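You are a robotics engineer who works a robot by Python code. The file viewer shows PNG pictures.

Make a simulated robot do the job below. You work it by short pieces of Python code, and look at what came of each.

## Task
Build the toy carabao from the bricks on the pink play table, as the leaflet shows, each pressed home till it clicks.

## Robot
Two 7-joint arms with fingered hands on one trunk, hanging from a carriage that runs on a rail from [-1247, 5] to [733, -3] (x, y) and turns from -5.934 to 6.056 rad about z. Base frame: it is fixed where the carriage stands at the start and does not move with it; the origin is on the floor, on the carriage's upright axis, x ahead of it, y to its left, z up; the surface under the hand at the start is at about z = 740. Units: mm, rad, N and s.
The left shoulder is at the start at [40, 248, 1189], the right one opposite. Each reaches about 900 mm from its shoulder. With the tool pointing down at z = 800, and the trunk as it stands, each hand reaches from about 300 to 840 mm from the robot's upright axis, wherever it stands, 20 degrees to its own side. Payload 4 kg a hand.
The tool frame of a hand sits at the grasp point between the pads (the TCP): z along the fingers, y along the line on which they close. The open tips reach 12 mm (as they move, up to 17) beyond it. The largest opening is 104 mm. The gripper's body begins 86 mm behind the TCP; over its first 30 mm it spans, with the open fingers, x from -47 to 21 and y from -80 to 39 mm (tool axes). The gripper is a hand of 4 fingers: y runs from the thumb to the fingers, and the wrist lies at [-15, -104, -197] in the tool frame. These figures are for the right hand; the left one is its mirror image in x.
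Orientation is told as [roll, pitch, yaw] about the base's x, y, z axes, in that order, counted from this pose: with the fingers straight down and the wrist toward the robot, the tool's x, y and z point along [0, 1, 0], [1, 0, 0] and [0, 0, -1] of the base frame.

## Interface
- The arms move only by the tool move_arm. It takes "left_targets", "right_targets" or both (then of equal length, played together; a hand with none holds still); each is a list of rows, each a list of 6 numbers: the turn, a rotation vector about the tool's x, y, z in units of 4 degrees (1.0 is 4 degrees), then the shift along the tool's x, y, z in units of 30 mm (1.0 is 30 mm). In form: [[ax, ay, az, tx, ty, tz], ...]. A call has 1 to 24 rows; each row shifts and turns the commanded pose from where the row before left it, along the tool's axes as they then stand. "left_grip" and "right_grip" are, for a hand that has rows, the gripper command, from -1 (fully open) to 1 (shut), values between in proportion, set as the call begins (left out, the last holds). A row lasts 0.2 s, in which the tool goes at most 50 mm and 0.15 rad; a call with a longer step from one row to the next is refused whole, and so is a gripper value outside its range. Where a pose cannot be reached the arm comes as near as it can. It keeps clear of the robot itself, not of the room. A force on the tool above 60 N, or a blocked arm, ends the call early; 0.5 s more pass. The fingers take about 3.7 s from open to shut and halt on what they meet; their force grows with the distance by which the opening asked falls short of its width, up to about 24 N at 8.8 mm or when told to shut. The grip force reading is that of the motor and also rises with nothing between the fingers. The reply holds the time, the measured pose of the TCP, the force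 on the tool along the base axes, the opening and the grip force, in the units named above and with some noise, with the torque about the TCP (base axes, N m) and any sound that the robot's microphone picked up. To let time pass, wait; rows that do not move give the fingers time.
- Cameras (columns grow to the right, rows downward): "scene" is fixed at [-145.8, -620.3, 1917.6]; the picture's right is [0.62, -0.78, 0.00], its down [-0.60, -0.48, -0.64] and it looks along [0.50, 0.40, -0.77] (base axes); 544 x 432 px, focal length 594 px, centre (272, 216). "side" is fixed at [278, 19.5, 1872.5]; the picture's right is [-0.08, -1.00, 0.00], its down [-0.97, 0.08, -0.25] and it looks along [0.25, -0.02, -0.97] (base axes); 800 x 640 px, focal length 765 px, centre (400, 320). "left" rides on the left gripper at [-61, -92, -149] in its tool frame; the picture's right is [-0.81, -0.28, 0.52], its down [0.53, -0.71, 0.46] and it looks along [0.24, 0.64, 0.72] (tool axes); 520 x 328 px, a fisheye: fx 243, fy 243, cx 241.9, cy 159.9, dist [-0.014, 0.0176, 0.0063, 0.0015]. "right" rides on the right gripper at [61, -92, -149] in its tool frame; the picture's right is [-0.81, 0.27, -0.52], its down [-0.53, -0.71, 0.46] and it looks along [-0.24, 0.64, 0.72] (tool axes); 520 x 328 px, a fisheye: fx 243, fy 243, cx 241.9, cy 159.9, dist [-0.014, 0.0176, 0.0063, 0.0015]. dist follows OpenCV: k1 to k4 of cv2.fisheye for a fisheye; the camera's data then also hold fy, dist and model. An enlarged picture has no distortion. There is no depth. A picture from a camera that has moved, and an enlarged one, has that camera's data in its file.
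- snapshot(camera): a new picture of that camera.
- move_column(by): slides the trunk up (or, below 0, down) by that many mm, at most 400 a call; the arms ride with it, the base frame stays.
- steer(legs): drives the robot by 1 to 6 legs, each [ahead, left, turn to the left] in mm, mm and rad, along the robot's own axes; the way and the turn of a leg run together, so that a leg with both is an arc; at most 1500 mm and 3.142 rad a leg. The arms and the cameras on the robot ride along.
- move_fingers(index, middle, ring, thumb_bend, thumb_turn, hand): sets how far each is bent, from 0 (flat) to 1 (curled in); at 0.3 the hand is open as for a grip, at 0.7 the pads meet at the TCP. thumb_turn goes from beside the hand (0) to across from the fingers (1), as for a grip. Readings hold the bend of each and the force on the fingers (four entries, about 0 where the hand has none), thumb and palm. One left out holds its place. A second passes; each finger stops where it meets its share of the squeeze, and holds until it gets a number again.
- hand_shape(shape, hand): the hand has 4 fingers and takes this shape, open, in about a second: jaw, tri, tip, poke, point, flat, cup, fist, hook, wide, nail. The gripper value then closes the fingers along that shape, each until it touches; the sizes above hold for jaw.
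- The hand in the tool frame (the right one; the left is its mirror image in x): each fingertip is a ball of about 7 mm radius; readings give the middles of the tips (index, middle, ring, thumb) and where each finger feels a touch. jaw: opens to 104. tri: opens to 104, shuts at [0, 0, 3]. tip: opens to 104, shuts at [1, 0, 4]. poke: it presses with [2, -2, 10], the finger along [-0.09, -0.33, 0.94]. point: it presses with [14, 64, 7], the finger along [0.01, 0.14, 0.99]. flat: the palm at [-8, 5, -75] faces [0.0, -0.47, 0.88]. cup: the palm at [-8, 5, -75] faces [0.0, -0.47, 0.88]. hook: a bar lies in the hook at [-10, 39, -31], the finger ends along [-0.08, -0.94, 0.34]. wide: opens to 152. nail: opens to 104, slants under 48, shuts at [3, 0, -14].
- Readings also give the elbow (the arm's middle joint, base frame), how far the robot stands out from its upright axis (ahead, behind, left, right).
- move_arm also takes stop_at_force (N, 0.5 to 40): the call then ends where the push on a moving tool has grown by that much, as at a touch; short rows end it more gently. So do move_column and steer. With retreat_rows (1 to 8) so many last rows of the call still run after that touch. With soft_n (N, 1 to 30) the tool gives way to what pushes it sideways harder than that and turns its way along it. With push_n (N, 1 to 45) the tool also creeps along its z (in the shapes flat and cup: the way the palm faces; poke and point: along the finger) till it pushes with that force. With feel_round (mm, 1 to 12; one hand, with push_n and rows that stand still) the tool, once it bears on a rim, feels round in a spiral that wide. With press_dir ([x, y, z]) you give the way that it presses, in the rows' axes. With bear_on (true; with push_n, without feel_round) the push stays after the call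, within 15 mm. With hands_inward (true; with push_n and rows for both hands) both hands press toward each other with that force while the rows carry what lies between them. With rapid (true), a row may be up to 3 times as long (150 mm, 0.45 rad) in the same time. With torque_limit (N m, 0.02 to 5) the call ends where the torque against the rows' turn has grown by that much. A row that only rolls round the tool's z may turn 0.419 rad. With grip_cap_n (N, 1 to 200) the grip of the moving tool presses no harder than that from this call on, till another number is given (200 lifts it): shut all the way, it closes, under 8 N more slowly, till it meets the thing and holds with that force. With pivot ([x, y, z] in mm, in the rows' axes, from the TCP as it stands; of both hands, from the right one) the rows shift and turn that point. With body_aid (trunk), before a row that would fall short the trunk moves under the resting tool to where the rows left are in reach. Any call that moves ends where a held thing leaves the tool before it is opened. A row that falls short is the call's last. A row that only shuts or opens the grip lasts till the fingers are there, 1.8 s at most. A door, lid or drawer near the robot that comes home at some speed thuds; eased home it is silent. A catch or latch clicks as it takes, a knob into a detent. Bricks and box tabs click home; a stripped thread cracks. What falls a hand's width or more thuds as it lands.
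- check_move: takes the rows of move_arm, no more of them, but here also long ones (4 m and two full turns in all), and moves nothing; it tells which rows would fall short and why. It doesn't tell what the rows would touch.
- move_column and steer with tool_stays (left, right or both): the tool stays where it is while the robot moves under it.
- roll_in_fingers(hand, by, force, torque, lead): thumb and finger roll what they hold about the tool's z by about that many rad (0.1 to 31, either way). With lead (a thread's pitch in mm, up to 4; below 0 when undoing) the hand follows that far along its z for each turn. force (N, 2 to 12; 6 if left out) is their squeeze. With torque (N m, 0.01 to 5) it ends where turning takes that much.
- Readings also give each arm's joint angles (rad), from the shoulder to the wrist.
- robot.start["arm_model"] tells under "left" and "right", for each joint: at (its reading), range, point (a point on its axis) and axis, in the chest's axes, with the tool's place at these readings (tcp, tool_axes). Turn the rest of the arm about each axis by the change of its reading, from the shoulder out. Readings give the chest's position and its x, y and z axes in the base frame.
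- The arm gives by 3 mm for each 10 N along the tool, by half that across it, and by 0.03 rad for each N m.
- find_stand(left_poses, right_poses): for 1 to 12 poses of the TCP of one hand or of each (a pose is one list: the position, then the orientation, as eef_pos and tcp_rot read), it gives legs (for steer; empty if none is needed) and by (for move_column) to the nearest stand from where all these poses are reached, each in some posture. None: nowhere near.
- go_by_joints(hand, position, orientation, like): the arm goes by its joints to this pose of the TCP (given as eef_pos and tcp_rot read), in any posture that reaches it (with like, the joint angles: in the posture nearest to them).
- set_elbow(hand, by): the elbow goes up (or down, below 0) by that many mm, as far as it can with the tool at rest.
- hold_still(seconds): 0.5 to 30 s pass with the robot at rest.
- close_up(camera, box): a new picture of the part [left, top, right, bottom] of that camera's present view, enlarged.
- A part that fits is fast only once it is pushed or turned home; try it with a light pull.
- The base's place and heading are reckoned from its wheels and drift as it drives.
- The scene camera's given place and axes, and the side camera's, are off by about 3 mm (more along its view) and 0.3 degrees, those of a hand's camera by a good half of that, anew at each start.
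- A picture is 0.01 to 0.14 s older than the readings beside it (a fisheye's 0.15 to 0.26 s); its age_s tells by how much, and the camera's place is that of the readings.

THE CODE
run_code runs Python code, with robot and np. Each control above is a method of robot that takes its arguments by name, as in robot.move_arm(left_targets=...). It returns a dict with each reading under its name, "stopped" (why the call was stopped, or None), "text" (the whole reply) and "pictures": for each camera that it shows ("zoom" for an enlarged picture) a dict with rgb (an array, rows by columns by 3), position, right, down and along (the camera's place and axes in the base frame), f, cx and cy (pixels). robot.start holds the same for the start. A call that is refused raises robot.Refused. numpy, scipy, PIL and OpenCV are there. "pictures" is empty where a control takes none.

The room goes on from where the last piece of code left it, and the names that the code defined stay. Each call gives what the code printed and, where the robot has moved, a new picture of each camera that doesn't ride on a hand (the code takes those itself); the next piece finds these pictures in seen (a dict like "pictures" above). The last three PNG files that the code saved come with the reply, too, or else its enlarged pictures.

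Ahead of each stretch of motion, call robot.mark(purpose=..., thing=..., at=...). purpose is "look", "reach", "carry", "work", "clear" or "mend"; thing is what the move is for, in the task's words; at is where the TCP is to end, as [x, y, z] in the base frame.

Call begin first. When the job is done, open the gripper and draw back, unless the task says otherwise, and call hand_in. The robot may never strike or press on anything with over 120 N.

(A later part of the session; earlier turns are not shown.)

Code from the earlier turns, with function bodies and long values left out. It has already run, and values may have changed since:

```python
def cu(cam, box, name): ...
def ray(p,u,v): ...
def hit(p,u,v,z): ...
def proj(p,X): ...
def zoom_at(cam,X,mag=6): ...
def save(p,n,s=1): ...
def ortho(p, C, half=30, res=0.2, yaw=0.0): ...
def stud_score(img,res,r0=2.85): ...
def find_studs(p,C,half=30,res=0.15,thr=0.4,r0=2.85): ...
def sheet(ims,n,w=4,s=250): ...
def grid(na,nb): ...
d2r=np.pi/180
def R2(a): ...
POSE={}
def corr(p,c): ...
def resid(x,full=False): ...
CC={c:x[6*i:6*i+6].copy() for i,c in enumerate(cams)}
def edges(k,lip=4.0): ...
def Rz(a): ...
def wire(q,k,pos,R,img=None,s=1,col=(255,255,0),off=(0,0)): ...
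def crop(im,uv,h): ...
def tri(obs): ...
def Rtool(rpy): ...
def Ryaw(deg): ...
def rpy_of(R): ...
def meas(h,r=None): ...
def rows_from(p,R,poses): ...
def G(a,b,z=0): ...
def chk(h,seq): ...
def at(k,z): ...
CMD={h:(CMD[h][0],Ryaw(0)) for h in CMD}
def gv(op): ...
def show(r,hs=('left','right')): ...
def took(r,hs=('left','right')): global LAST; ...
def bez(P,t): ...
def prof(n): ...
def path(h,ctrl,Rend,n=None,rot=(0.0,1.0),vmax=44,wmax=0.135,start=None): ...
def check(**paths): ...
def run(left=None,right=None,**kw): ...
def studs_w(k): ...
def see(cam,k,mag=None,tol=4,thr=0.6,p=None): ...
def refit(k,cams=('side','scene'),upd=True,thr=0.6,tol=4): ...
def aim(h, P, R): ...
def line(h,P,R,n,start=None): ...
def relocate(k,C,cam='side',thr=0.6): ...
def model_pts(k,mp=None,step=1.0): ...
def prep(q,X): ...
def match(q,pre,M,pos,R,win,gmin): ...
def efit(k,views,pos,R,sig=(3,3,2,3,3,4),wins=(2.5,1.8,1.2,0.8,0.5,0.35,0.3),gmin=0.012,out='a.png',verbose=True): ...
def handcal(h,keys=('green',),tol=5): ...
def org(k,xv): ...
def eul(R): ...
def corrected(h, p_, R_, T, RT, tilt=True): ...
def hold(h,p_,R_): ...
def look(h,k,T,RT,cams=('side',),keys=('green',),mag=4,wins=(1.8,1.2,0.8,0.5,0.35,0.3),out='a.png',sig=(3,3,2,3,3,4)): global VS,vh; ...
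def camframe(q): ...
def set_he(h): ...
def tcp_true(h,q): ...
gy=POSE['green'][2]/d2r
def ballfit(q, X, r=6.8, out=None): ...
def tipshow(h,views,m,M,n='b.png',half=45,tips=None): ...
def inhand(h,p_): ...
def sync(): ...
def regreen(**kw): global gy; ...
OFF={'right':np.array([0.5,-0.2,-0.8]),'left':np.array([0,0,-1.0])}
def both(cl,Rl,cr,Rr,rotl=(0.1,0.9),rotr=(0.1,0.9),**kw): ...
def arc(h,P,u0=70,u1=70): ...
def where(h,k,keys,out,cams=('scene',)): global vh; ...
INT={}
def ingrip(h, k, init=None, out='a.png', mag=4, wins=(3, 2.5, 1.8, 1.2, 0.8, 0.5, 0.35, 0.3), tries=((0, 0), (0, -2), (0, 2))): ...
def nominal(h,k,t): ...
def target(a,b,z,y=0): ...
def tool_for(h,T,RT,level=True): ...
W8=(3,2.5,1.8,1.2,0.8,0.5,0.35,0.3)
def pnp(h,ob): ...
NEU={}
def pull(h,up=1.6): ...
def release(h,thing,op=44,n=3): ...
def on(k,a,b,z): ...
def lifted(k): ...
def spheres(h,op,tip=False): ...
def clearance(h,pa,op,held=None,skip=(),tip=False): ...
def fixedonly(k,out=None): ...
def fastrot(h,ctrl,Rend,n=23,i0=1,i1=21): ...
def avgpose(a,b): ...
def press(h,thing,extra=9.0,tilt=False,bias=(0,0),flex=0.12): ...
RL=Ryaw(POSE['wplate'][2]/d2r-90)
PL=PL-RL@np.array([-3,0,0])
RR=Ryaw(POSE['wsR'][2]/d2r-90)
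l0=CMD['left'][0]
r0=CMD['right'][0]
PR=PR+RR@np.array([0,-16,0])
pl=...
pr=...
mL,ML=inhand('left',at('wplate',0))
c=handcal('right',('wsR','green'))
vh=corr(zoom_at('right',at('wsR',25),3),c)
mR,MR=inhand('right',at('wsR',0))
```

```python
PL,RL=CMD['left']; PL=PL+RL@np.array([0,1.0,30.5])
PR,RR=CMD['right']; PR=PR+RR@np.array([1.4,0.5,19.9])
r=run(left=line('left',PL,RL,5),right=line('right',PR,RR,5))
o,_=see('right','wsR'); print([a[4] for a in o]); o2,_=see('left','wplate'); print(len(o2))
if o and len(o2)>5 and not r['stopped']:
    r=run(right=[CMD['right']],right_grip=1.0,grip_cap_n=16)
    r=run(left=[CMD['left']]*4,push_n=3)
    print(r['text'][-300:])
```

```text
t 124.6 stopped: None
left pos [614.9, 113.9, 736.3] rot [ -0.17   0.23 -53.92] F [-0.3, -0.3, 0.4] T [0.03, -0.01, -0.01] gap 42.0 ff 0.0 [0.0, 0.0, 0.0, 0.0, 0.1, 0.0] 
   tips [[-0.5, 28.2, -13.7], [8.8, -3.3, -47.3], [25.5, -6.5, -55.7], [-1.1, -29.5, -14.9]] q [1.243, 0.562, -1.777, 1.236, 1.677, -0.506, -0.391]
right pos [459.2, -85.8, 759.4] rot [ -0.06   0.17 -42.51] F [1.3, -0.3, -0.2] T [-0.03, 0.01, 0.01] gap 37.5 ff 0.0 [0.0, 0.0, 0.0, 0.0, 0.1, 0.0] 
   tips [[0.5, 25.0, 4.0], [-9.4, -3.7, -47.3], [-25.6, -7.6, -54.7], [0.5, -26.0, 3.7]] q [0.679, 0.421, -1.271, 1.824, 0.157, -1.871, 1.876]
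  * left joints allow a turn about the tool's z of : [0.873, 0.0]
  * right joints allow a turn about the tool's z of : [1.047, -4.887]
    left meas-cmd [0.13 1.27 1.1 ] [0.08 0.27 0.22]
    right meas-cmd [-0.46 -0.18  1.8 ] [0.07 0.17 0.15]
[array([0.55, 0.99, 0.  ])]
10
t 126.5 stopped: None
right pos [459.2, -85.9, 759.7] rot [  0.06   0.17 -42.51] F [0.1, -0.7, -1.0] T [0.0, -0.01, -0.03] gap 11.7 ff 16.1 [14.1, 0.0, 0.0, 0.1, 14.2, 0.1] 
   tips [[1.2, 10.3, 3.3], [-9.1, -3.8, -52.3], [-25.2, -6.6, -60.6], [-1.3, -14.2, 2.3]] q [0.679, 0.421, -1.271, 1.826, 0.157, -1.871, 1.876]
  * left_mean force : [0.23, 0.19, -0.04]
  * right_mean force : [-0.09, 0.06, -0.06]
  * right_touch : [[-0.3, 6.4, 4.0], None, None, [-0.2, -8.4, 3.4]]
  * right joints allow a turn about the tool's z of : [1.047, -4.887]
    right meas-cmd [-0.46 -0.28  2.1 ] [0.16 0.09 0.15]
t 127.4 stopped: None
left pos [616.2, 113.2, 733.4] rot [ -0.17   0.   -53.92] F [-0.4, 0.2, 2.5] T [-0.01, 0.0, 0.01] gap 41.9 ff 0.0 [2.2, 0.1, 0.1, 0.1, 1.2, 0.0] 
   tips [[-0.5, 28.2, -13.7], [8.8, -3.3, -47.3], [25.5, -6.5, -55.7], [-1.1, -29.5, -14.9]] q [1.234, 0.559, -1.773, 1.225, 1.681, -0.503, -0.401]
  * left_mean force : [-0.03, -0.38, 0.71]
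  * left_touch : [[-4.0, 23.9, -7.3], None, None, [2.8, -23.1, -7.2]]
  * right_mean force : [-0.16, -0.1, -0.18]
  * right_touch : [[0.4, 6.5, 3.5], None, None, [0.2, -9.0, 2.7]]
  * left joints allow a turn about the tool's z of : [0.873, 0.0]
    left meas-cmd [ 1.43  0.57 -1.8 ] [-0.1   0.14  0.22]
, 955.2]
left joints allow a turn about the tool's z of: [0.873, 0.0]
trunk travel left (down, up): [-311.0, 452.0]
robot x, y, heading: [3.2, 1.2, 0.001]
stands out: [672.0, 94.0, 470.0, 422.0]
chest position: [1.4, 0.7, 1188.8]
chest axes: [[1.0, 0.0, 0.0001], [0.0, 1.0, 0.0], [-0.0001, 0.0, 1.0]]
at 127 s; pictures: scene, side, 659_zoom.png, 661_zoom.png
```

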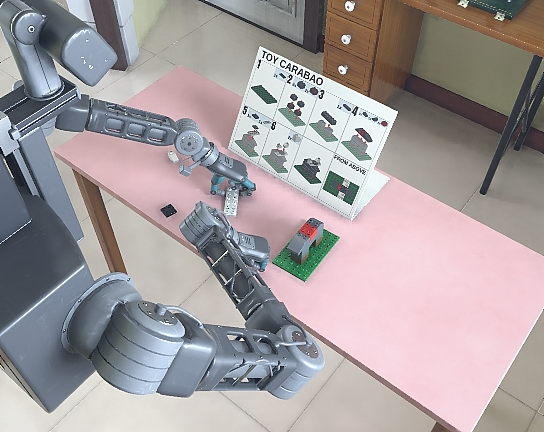

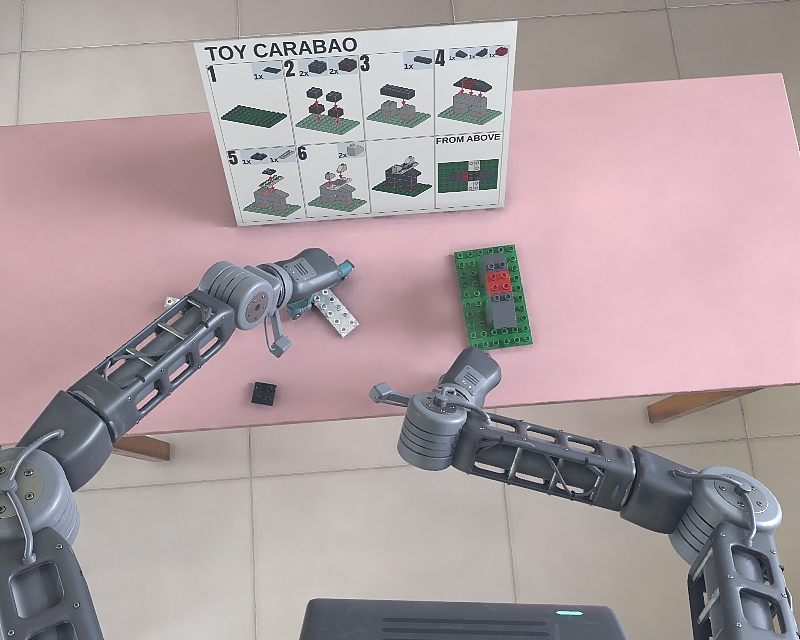

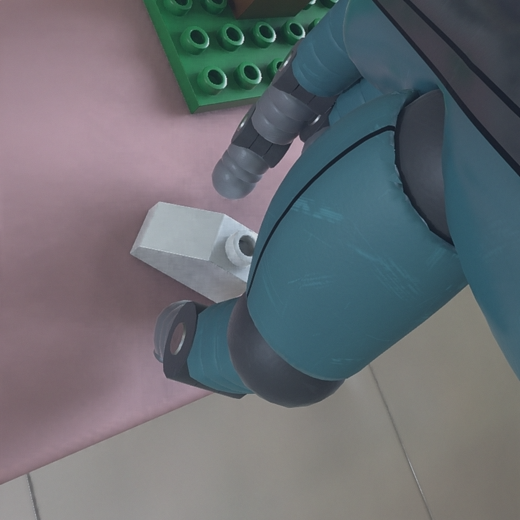

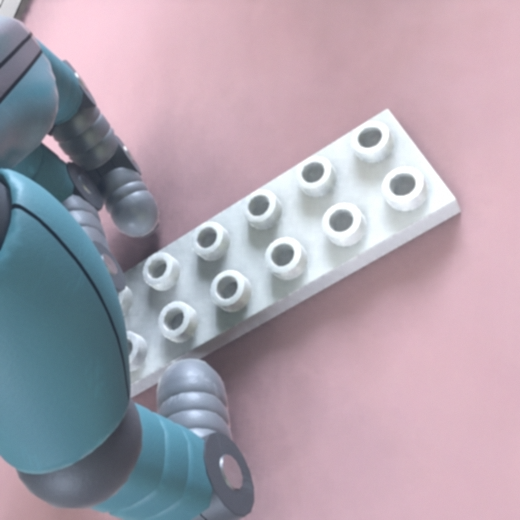

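```python
c=handcal('left',('wplate',)); vh=corr(zoom_at('left',on('wplate',10,0,10),2.5),c); mL,ML=inhand('left',at('wplate',0))
tipshow('left',[vh,corr(zoom_at('scene',mL,6),CC['scene'])],mL,ML,'a.png',55)
ingrip('right','wsR',nominal('right','wsR',[2.5,-1.5,18.3]),'b.png')
```

```text
pnp left 10 c [ 1.09  0.5  -1.51 -0.14  0.29 -0.04] rms 0.04
true tcp [613.5  113.87 734.32] [ -0.5    0.16 -53.98] in hand [-25.26  -0.33  -4.96] true-cmd [-1.27  1.23 -0.88]
fit wsR dx [-0.03  0.06  0.1  -0.06  0.02 -0.07] sd [0.09 0.22 0.38 0.34 0.24 0.25] inliers [(98, 211)]
right wsR in hand [ 2.01 -3.48 17.23] rot vs nominal (tool axes) [ 0.05 -0.13 -4.28]
at 127 s; pictures: a.png, b.png
```

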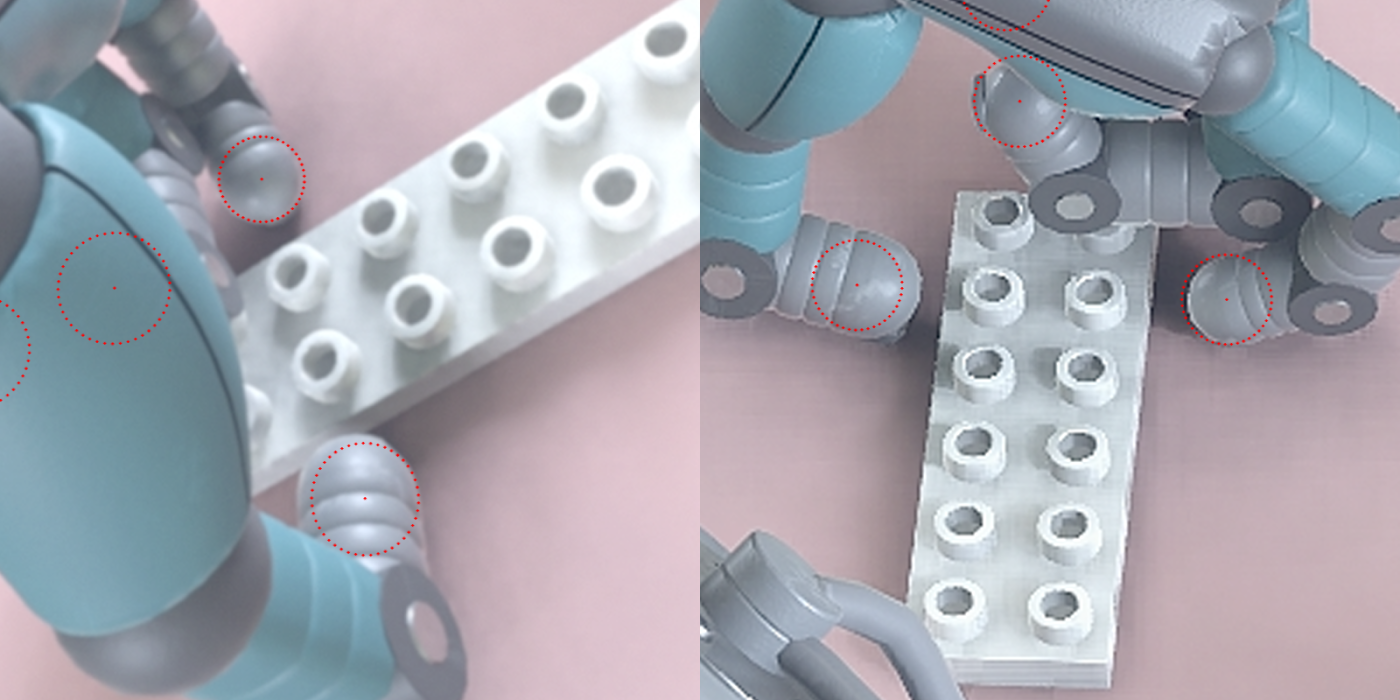

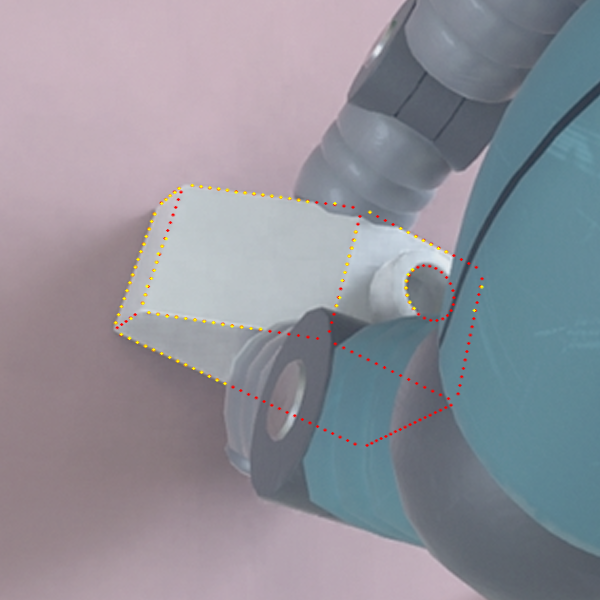

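```python
r=run(left=[CMD['left']],left_grip=1.0,grip_cap_n=6,push_n=3)
```

```text
t 128.9 stopped: None
left pos [615.7, 113.3, 733.3] rot [ -0.17   0.   -53.92] F [-0.7, 0.5, 4.6] T [-0.04, -0.01, -0.02] gap 26.6 ff 6.0 [8.1, 0.0, 0.1, 0.0, 7.6, 0.0] 
   tips [[-2.7, 20.3, -14.1], [8.8, -4.9, -52.6], [25.5, -7.0, -60.8], [-1.5, -22.9, -15.1]] q [1.236, 0.559, -1.773, 1.229, 1.679, -0.503, -0.398]
  * left_touch : [[-1.7, 15.6, -9.5], None, None, [0.1, -16.6, -9.8]]
  * right_touch : [[1.4, 6.2, 4.2], None, None, [-0.1, -8.5, 3.2]]
  * left joints allow a turn about the tool's z of : [0.873, 0.0]
    left meas-cmd [ 0.93  0.67 -1.9 ] [-0.1   0.14  0.22]
at 129 s; pictures: scene, side
```

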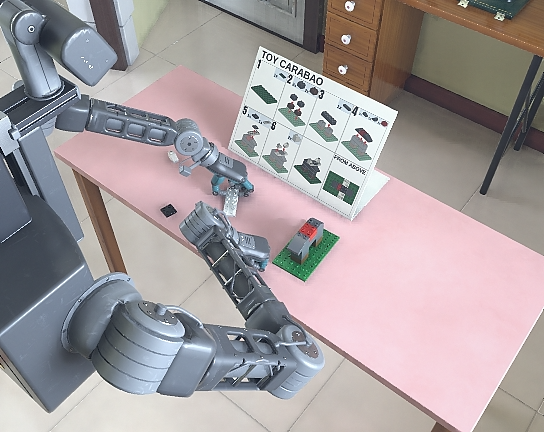

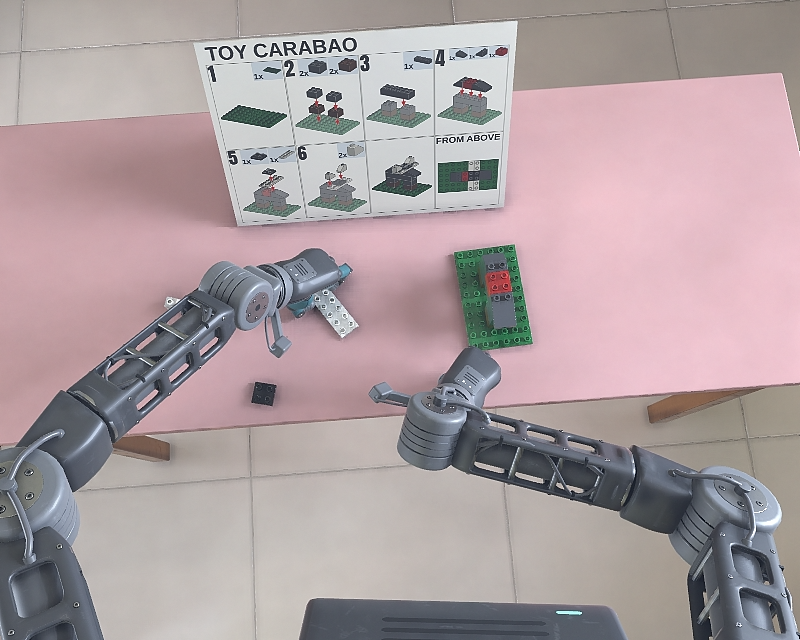

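```python
ingrip('left','wplate',nominal('left','wplate',[-25,-0.5,-5]),None,mag=2.5,tries=((0,0),(0,-2),(0,2),(0,-4)))
mL,ML=meas('left'); vh=corr(zoom_at('left',on('wplate',15,0,10),3),CC['left']); 
tipshow('left',[vh,corr(zoom_at('scene',mL,6),CC['scene']),corr(zoom_at('right',mL,5),CC['right']),corr(zoom_at('side',mL,6),CC['side'])],mL+[0,0,10],ML,'a.png',45,tips=[])
VS=[corr(zoom_at(c_,at('wplate',5),6),CC[c_]) for c_ in('side','scene')]
a_,b_,_=efit('wplate',VS,at('wplate',0),Rz(POSE['wplate'][2]),wins=W8,out=None); print(a_,eul(b_))
```

```text
fit wplate dx [ 0.   -0.   -0.01  0.    0.01  0.  ] sd [0.03 0.04 0.08 0.11 0.14 0.08] inliers [(331, 645)]
left wplate in hand [-25.94  -1.91  -6.43] rot vs nominal (tool axes) [-0.15  0.25  2.08]
fit wplate dx [-1.08  0.06  0.08 -0.22 -0.1  -1.88] sd [0.02 0.02 0.04 0.09 0.08 0.02] inliers [(358, 581), (380, 681)]
[591.85  99.35 739.58] [-0.23  0.05 33.98]
at 129 s; pictures: a.png
```

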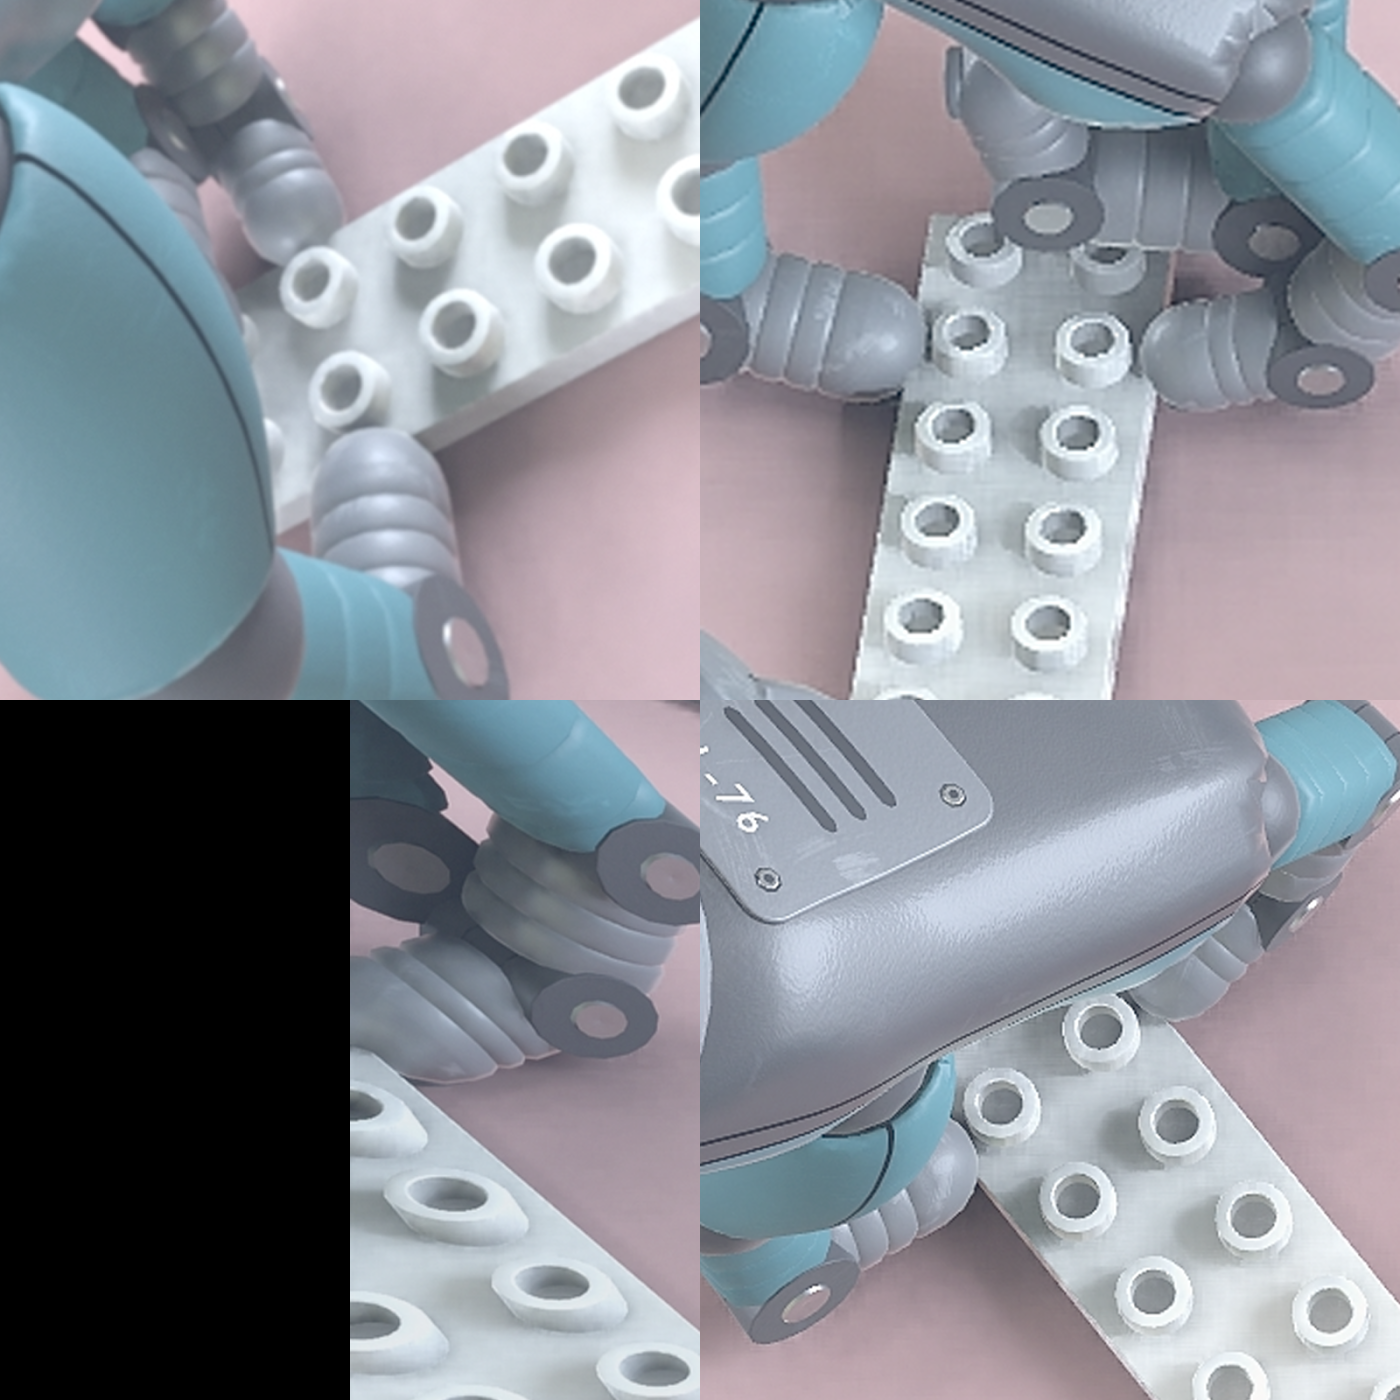

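```python
POSE['wplate']=np.r_[a_[:2],eul(b_)[2]*d2r]
PL,RL=CMD['left']; PL=np.r_[PL[:2],731.2]; CMD['left']=(PL,RL)
pl=[(PL+[0,0,d],RL) for d in(4,10,16)]
r0=CMD['right'][0]; PW=np.array([560,-385,860.]); RW=Ryaw(gy-4)
pr=path('right',[r0+[0,0,60],r0+[-5,-20,100],np.array([440,-220,865]),np.array([500,-330,865]),PW],RW,rot=(0.05,0.7))
b=clearance('right',pr,14,'wsR',tip=True)
robot.mark(purpose='carry',thing='white 2x6 plate (left hand; the right takes the white slope out of its way)',at=G(-16,24,77).tolist())
if b>5 and check(left=pl,right=pr): r=run(left=pl,right=pr)
```

```text
clearance right {}
check: 13 rows; every row is in reach
t 132.0 stopped: None
left pos [613.8, 112.4, 748.5] rot [ -0.17   0.11 -53.92] F [-0.2, -0.4, -0.9] T [0.01, -0.01, -0.02] gap 26.1 ff 5.9 [5.6, 0.1, 0.0, 0.0, 5.5, 0.0] 
   tips [[-2.7, 20.0, -12.6], [9.9, -3.3, -57.8], [25.5, -5.2, -66.0], [-2.1, -21.7, -15.5]] q [1.264, 0.578, -1.777, 1.269, 1.658, -0.52, -0.358]
right pos [560.9, -386.1, 862.9] rot [-0.06  0.06 -0.8 ] F [0.2, 0.5, -0.5] T [-0.01, 0.01, -0.05] gap 10.4 ff 15.5 [14.0, 0.0, 0.0, 0.0, 13.9, 0.1] 
   tips [[0.8, 10.8, 3.6], [-9.2, -1.3, -59.1], [-24.5, -4.1, -65.2], [2.6, -14.2, 3.3]] q [0.819, 1.262, -1.045, 1.829, 0.908, -0.902, 0.709]
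  * left_touch : [[-0.8, 14.7, -9.5], None, None, [0.6, -17.1, -9.3]]
  * right_touch : [[1.3, 6.8, 4.8], None, None, [2.3, -9.9, 3.0]]
  * left joints allow a turn about the tool's z of : [1.047, 0.0]
  * right joints allow a turn about the tool's z of : [2.618, -3.142]
    left meas-cmd [-0.97 -0.23  1.3 ] [-0.01  0.21  0.22]
    right meas-cmd [ 0.9 -1.1  2.9] [-0.06  0.06  0.03]
at 132 s; pictures: scene, side
```

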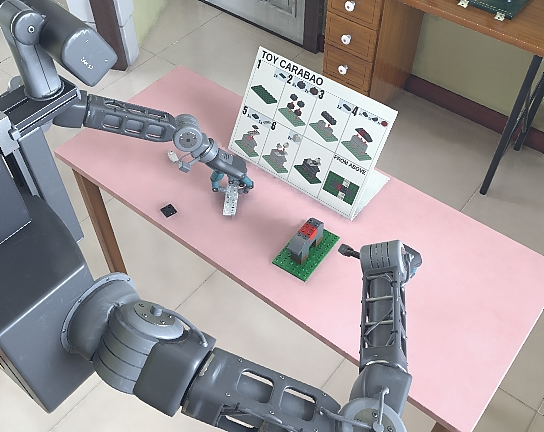

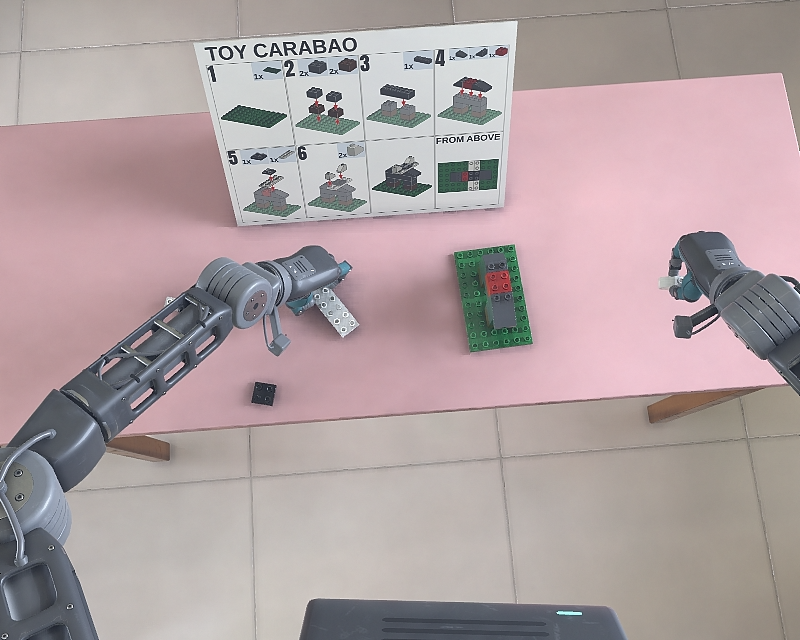

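```python
ingrip('left','wplate',None,'a.png',mag=2.5)
VS=[corr(zoom_at(c_,at('wplate',15),6),CC[c_]) for c_ in('side','scene')]
mL,ML=meas('left'); a_,b_,_=efit('wplate',VS,mL+ML@INT['left'][0],ML@INT['left'][1],wins=W8,out='b.png'); print(a_,eul(b_))
ingrip('right','wsR',None,'c.png')
```

```text
fit wplate dx [-0.01  0.01  0.02  0.08 -0.02  0.04] sd [0.04 0.05 0.1  0.12 0.14 0.09] inliers [(339, 645)]
left wplate in hand [-25.45  -1.02  -2.57] rot vs nominal (tool axes) [-0.06  5.74 -0.55]
fit wplate dx [-0.96  0.26 -0.65 -0.36  0.06 -0.14] sd [0.02 0.02 0.04 0.1  0.07 0.03] inliers [(370, 581), (431, 681)]
[591.68  98.47 750.5 ] [-0.17 -5.56 34.42]
fit wsR dx [-0.04  0.01  0.05  0.01  0.02 -0.04] sd [0.22 0.11 0.37 0.3  0.26 0.23] inliers [(102, 211)]
right wsR in hand [ 4.24 -2.47 17.89] rot vs nominal (tool axes) [ 0.87  3.12 12.74]
at 132 s; pictures: a.png, b.png, c.png
```

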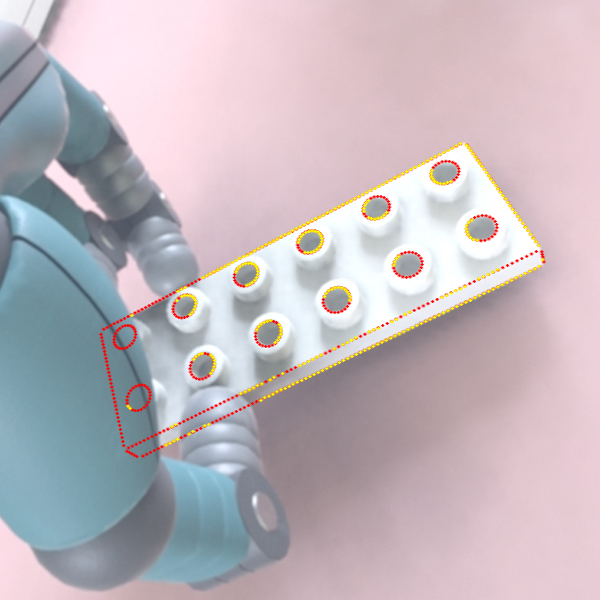

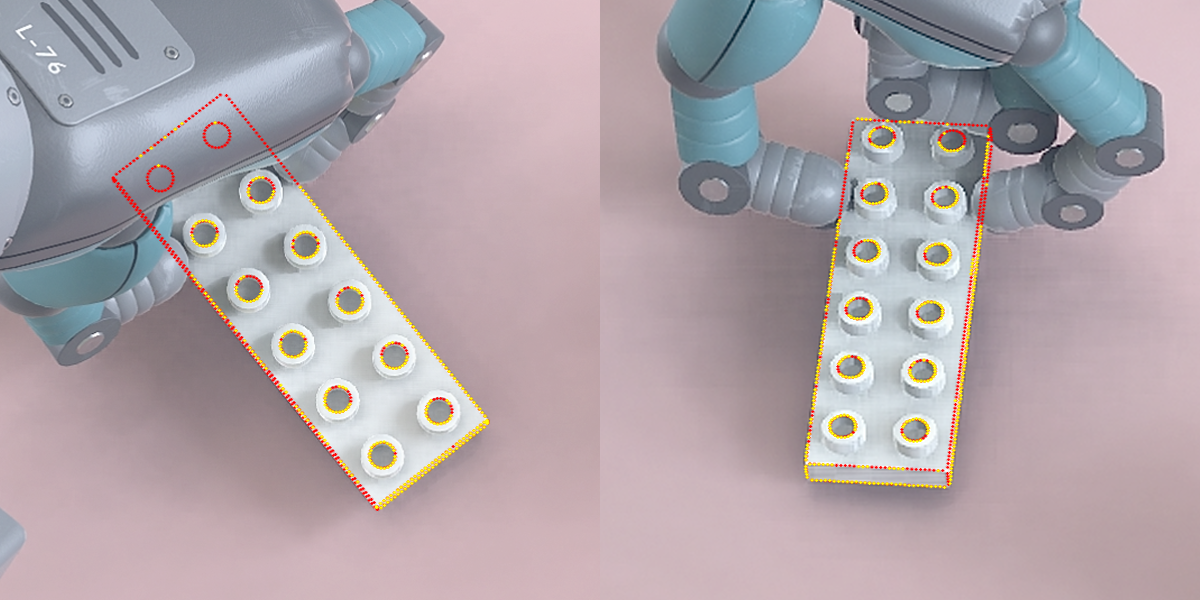

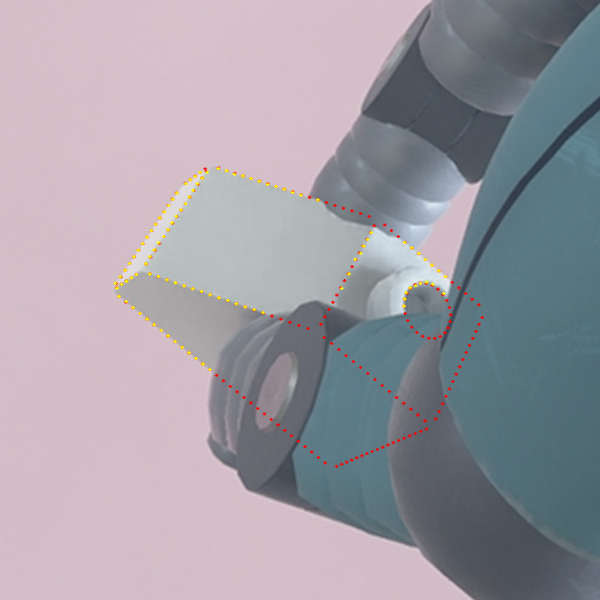

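```python
r=run(left=[CMD['left']]*4,right=[CMD['right']]*4,left_grip=1.0,right_grip=1.0,grip_cap_n=10.5)
```

```text
t 133.2 stopped: None
left pos [613.7, 112.3, 748.4] rot [ -0.17   0.11 -53.92] F [-1.3, 0.1, 0.1] T [0.01, 0.01, -0.01] gap 25.5 ff 11.0 [11.1, 0.0, 0.0, 0.0, 11.1, 0.0] 
   tips [[-2.4, 20.2, -13.9], [8.9, -1.8, -58.5], [25.5, -4.0, -66.5], [-1.6, -21.9, -13.2]] q [1.262, 0.578, -1.777, 1.269, 1.658, -0.52, -0.358]
right pos [560.6, -385.9, 862.7] rot [-0.06  0.06 -0.8 ] F [0.3, 0.0, -0.5] T [-0.02, -0.01, -0.02] gap 10.4 ff 10.8 [9.4, 0.0, 0.0, 0.0, 9.5, 0.1] 
   tips [[0.8, 10.8, 3.6], [-9.2, -1.3, -59.1], [-24.5, -4.1, -65.2], [-0.1, -15.2, 3.6]] q [0.819, 1.262, -1.045, 1.831, 0.908, -0.902, 0.71]
  * left_mean force : [0.17, -0.05, 0.26]
  * left_touch : [[1.4, 15.5, -9.0], None, None, [-0.6, -17.3, -8.0]]
  * right_mean force : [0.11, 0.18, 0.06]
  * right_touch : [[1.1, 6.3, 3.6], None, None, [0.1, -9.4, 2.8]]
  * left joints allow a turn about the tool's z of : [1.047, 0.0]
  * right joints allow a turn about the tool's z of : [2.618, -3.142]
    left meas-cmd [-1.07 -0.33  1.2 ] [-0.01  0.21  0.22]
    right meas-cmd [ 0.6 -0.9  2.7] [-0.06  0.06  0.03]
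at 133 s; pictures: scene, side
```

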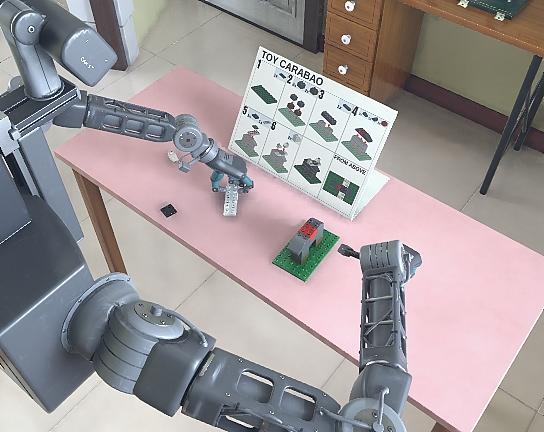

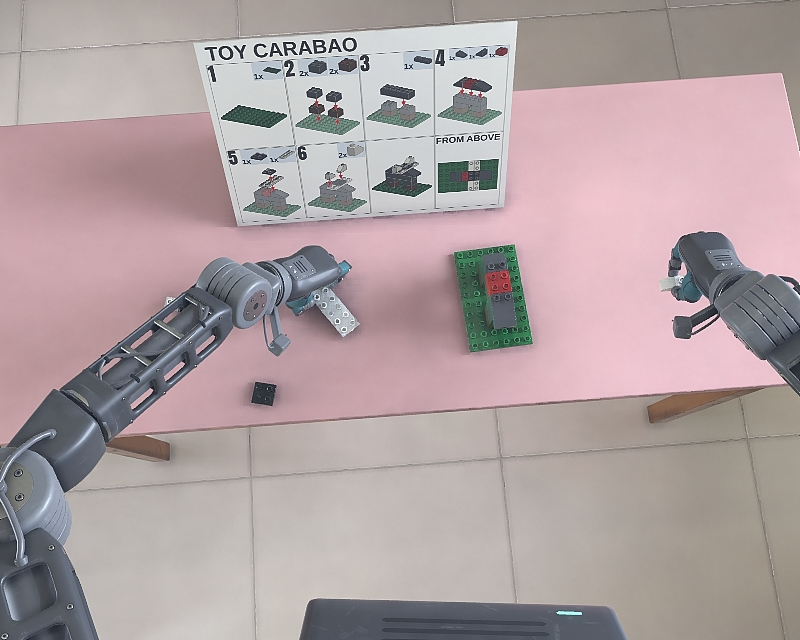

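```python
ingrip('left','wplate',None,'a.png',mag=2.5)
VS=[corr(zoom_at(c_,at('wplate',15),6),CC[c_]) for c_ in('side','scene')]
mL,ML=meas('left'); a_,b_,_=efit('wplate',VS,mL+ML@INT['left'][0],ML@INT['left'][1],wins=W8,out=None); print(a_,eul(b_))
ingrip('right','wsR',None,'c.png')
```

```text
fit wplate dx [ 0.02 -0.01 -0.02 -0.01  0.05 -0.02] sd [0.04 0.05 0.1  0.12 0.13 0.08] inliers [(363, 645)]
left wplate in hand [-25.11  -0.71  -2.01] rot vs nominal (tool axes) [-1.49  0.98 -0.99]
fit wplate dx [-0.94  0.27 -0.5  -0.56  0.02 -0.21] sd [0.02 0.02 0.04 0.1  0.08 0.03] inliers [(336, 581), (459, 681)]
[592.06  98.33 749.98] [-1.84 -6.48 35.53]
fit wsR dx [ 0.01  0.   -0.01  0.03  0.03  0.02] sd [0.2  0.1  0.35 0.31 0.25 0.22] inliers [(109, 211)]
right wsR in hand [ 2.78 -3.23 17.65] rot vs nominal (tool axes) [ 1.2  -0.99 -9.39]
at 133 s; pictures: a.png, c.png
```

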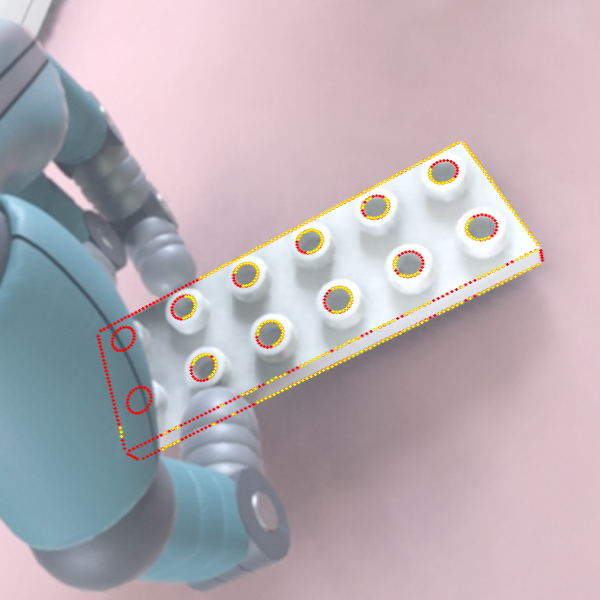

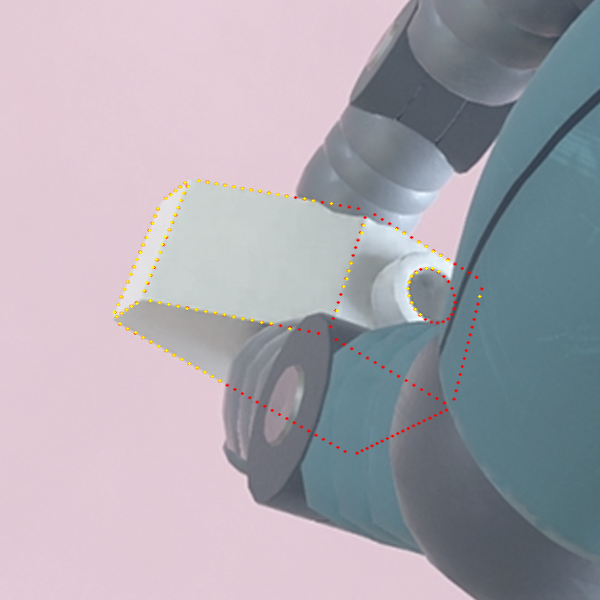

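```python
OFF['left']=np.array([-0.8,0.6,1.3])
T,RT=target(-16,0,83.2,90); P,R=tool_for('left',T+[0,0,11],RT,level=False); print(P,rpy_of(R)/d2r)
l0=CMD['left'][0]
pl=path('left',[l0+[0,0,70],l0+[0,-10,125],P+[10,80,35],P+[0,0,32],P+[0,0,15],P],R,rot=(0.05,0.85),vmax=40); pl.append(pl[-1])
b=clearance('left',pl,26,'wplate',tip=True)
print(np.array([a[0] for a in pl]))
if check(left=pl): r=run(left=pl)
```

```text
[ 572.48 -125.26  827.34] [-6.98  1.55  3.54]
clearance left {'red': (0.7, 14), 'slope3': (0.0, 13), 'slope2': (5.4, 13), 'long': (9.2, 14)}
[[ 614.76  112.62  750.27]
 [ 614.73  112.25  763.5 ]
 [ 614.13  108.4   788.53]
 [ 611.49   93.66  816.24]
 [ 606.77   68.51  835.41]
 [ 601.2    38.96  846.65]
 [ 595.42    7.96  852.85]
 [ 589.65  -23.55  855.62]
 [ 583.99  -55.2   855.62]
 [ 578.74  -85.72  852.77]
 [ 574.75 -110.13  846.76]
 [ 572.73 -123.41  837.11]
 [ 572.48 -125.24  829.35]
 [ 572.48 -125.26  827.34]
 [ 572.48 -125.26  827.34]]
check: 15 rows; every row is in reach
t 136.3 stopped: None
left pos [573.2, -124.5, 826.9] rot [-6.82  1.43  3.55] F [-0.4, 0.2, -0.1] T [0.03, -0.01, 0.01] gap 25.5 ff 10.6 [11.1, 0.0, 0.0, 0.1, 11.3, 0.0] 
   tips [[-2.4, 20.2, -13.9], [8.9, -1.8, -58.5], [25.5, -4.0, -66.5], [-1.6, -21.9, -13.2]] q [1.354, 0.031, -1.759, 1.306, 0.766, -1.164, 1.627]
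  * left_touch : [[1.1, 15.0, -8.7], None, None, [0.6, -16.5, -8.1]]
  * right_touch : [[1.2, 6.3, 4.0], None, None, [0.1, -10.0, 3.3]]
  * left joints allow a turn about the tool's z of : [0.873, -1.047]
    left meas-cmd [ 0.72  0.76 -0.44] [ 0.17 -0.11  0.  ]
at 136 s; pictures: scene, side
```

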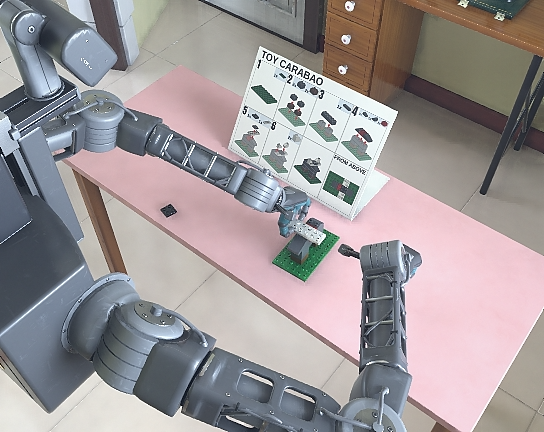

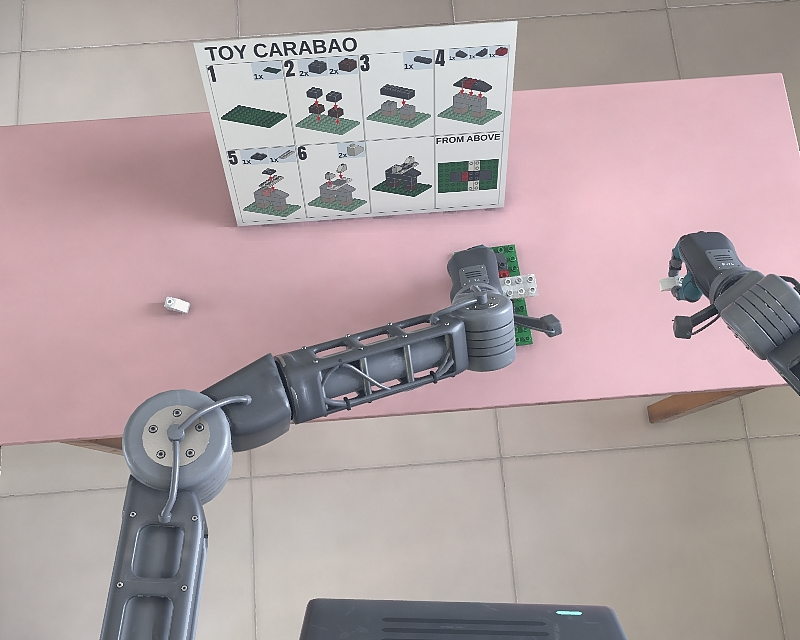

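```python
regreen(); T,RT=target(-16,0,83.2,90)
ingrip('left','wplate',None,None,mag=2.5)
p_,R_=look('left','wplate',T,RT,cams=('side','scene'),keys=('green',),wins=W8,mag=2.5); m,M=inhand('left',p_)
_=fixedonly('wplate')
save(zoom_at('right',T,5),'b.png',1.6)
```

```text
green side 7 [ 0.01 -0.03]
  green scene 37 [0.16 0.23]
green change [ 0.01 -0.02] 0.01
fit wplate dx [ 0.02  0.01 -0.03  0.03 -0.01  0.02] sd [0.07 0.02 0.12 0.16 0.12 0.09] inliers [(335, 645)]
left wplate in hand [-25.13  -0.84  -2.09] rot vs nominal (tool axes) [-0.69  0.28  0.1 ]
pnp left 40 c [-0.51  0.63 -1.55 -0.1  -0.01  0.1 ] rms 0.085
fit wplate dx [ 0.   -0.66  1.94  0.4   0.23  0.14] sd [0.07 0.02 0.12 0.17 0.13 0.09] inliers [(355, 645)]
  hand only: off [ 1.37 -0.49 11.22] rot [ 0.89 -0.56  0.1 ]
fit wplate dx [-0.03 -0.08 -1.32 -0.87  0.21 -0.49] sd [0.03 0.01 0.04 0.07 0.07 0.04] inliers [(59, 645), (272, 681), (437, 681)]
  all: off [ 1.32 -0.63  9.9 ] rot [ 0.02 -0.35 -0.38]
  in hand [-25.96  -0.95  -2.61]
true tcp [ 573.19 -125.19  828.88] [-6.83  1.58  3.47] in hand [-25.05  -0.83  -0.72] true-cmd [0.71 0.07 1.55]
fit wplate dx [-0.    0.02 -0.01  0.04  0.02  0.02] sd [0.03 0.02 0.04 0.08 0.07 0.04] inliers [(279, 681), (432, 681)]
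  fixed only: off [ 1.32 -0.6   9.89] rot [ 0.07 -0.33 -0.35]
at 136 s; pictures: a.png, b.png
```

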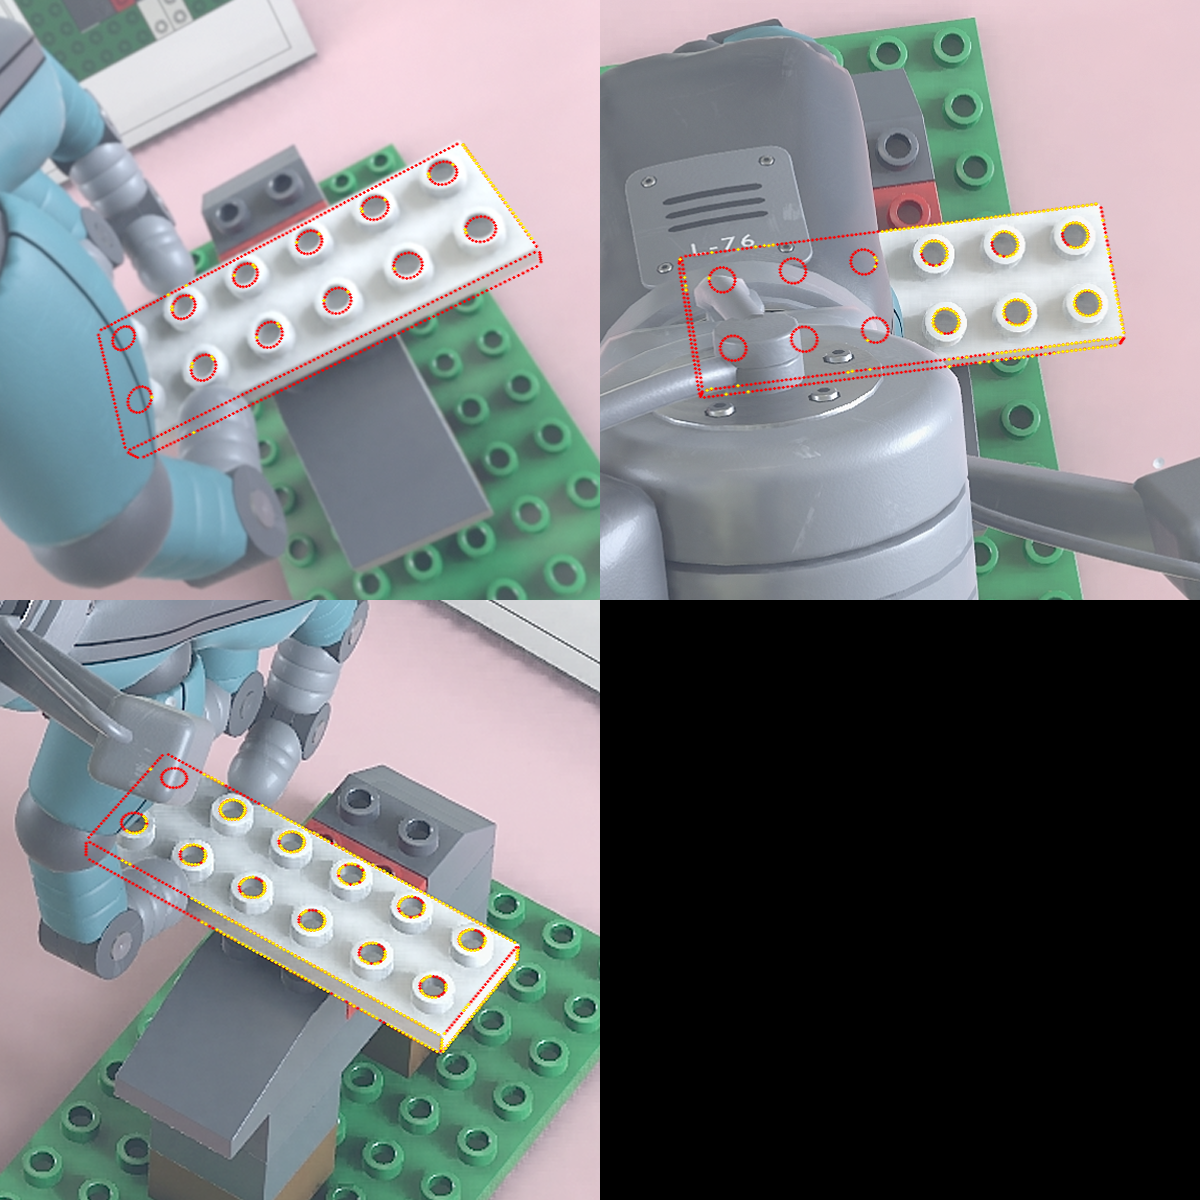

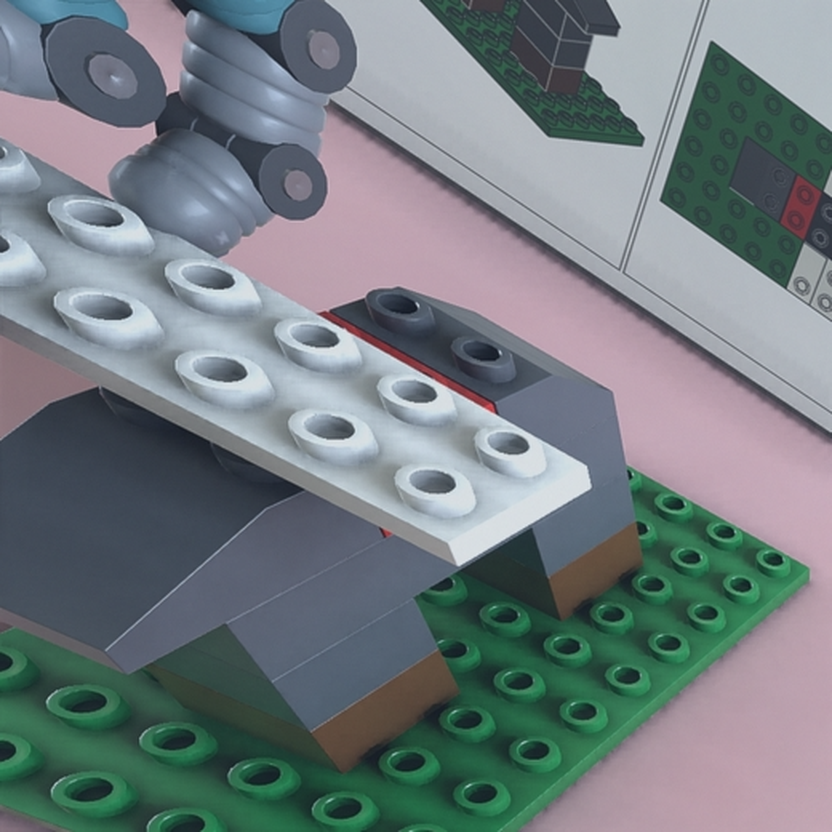

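```python
P,R=corrected('left',p_,R_,T,RT,tilt=False); NEU['left']=(P,R)
r=run(left=[(P+[0,0,z],R) for z in(7.5,5.8,4.8,4.0,3.3,2.7,2.7)])
```

```text
t 137.7 stopped: None
left pos [572.2, -124.6, 820.8] rot [-6.76  1.55  4.01] F [-0.1, -0.9, 0.8] T [0.0, -0.02, 0.0] gap 25.9 ff 10.4 [10.5, 0.1, 0.1, 0.0, 11.0, 0.1] 
   tips [[-3.2, 19.5, -14.2], [8.9, -1.8, -58.5], [25.5, -4.0, -66.5], [-1.3, -22.6, -13.8]] q [1.342, 0.03, -1.765, 1.306, 0.752, -1.168, 1.644]
  * left_touch : [[1.5, 15.5, -8.9], None, None, [1.0, -17.3, -9.4]]
  * right_touch : [[1.0, 6.0, 4.7], None, None, [0.7, -9.5, 3.4]]
  * left joints allow a turn about the tool's z of : [0.873, -1.047]
    left meas-cmd [1.21 0.04 0.66] [0.22 0.01 0.09]
at 138 s; pictures: scene, side
```

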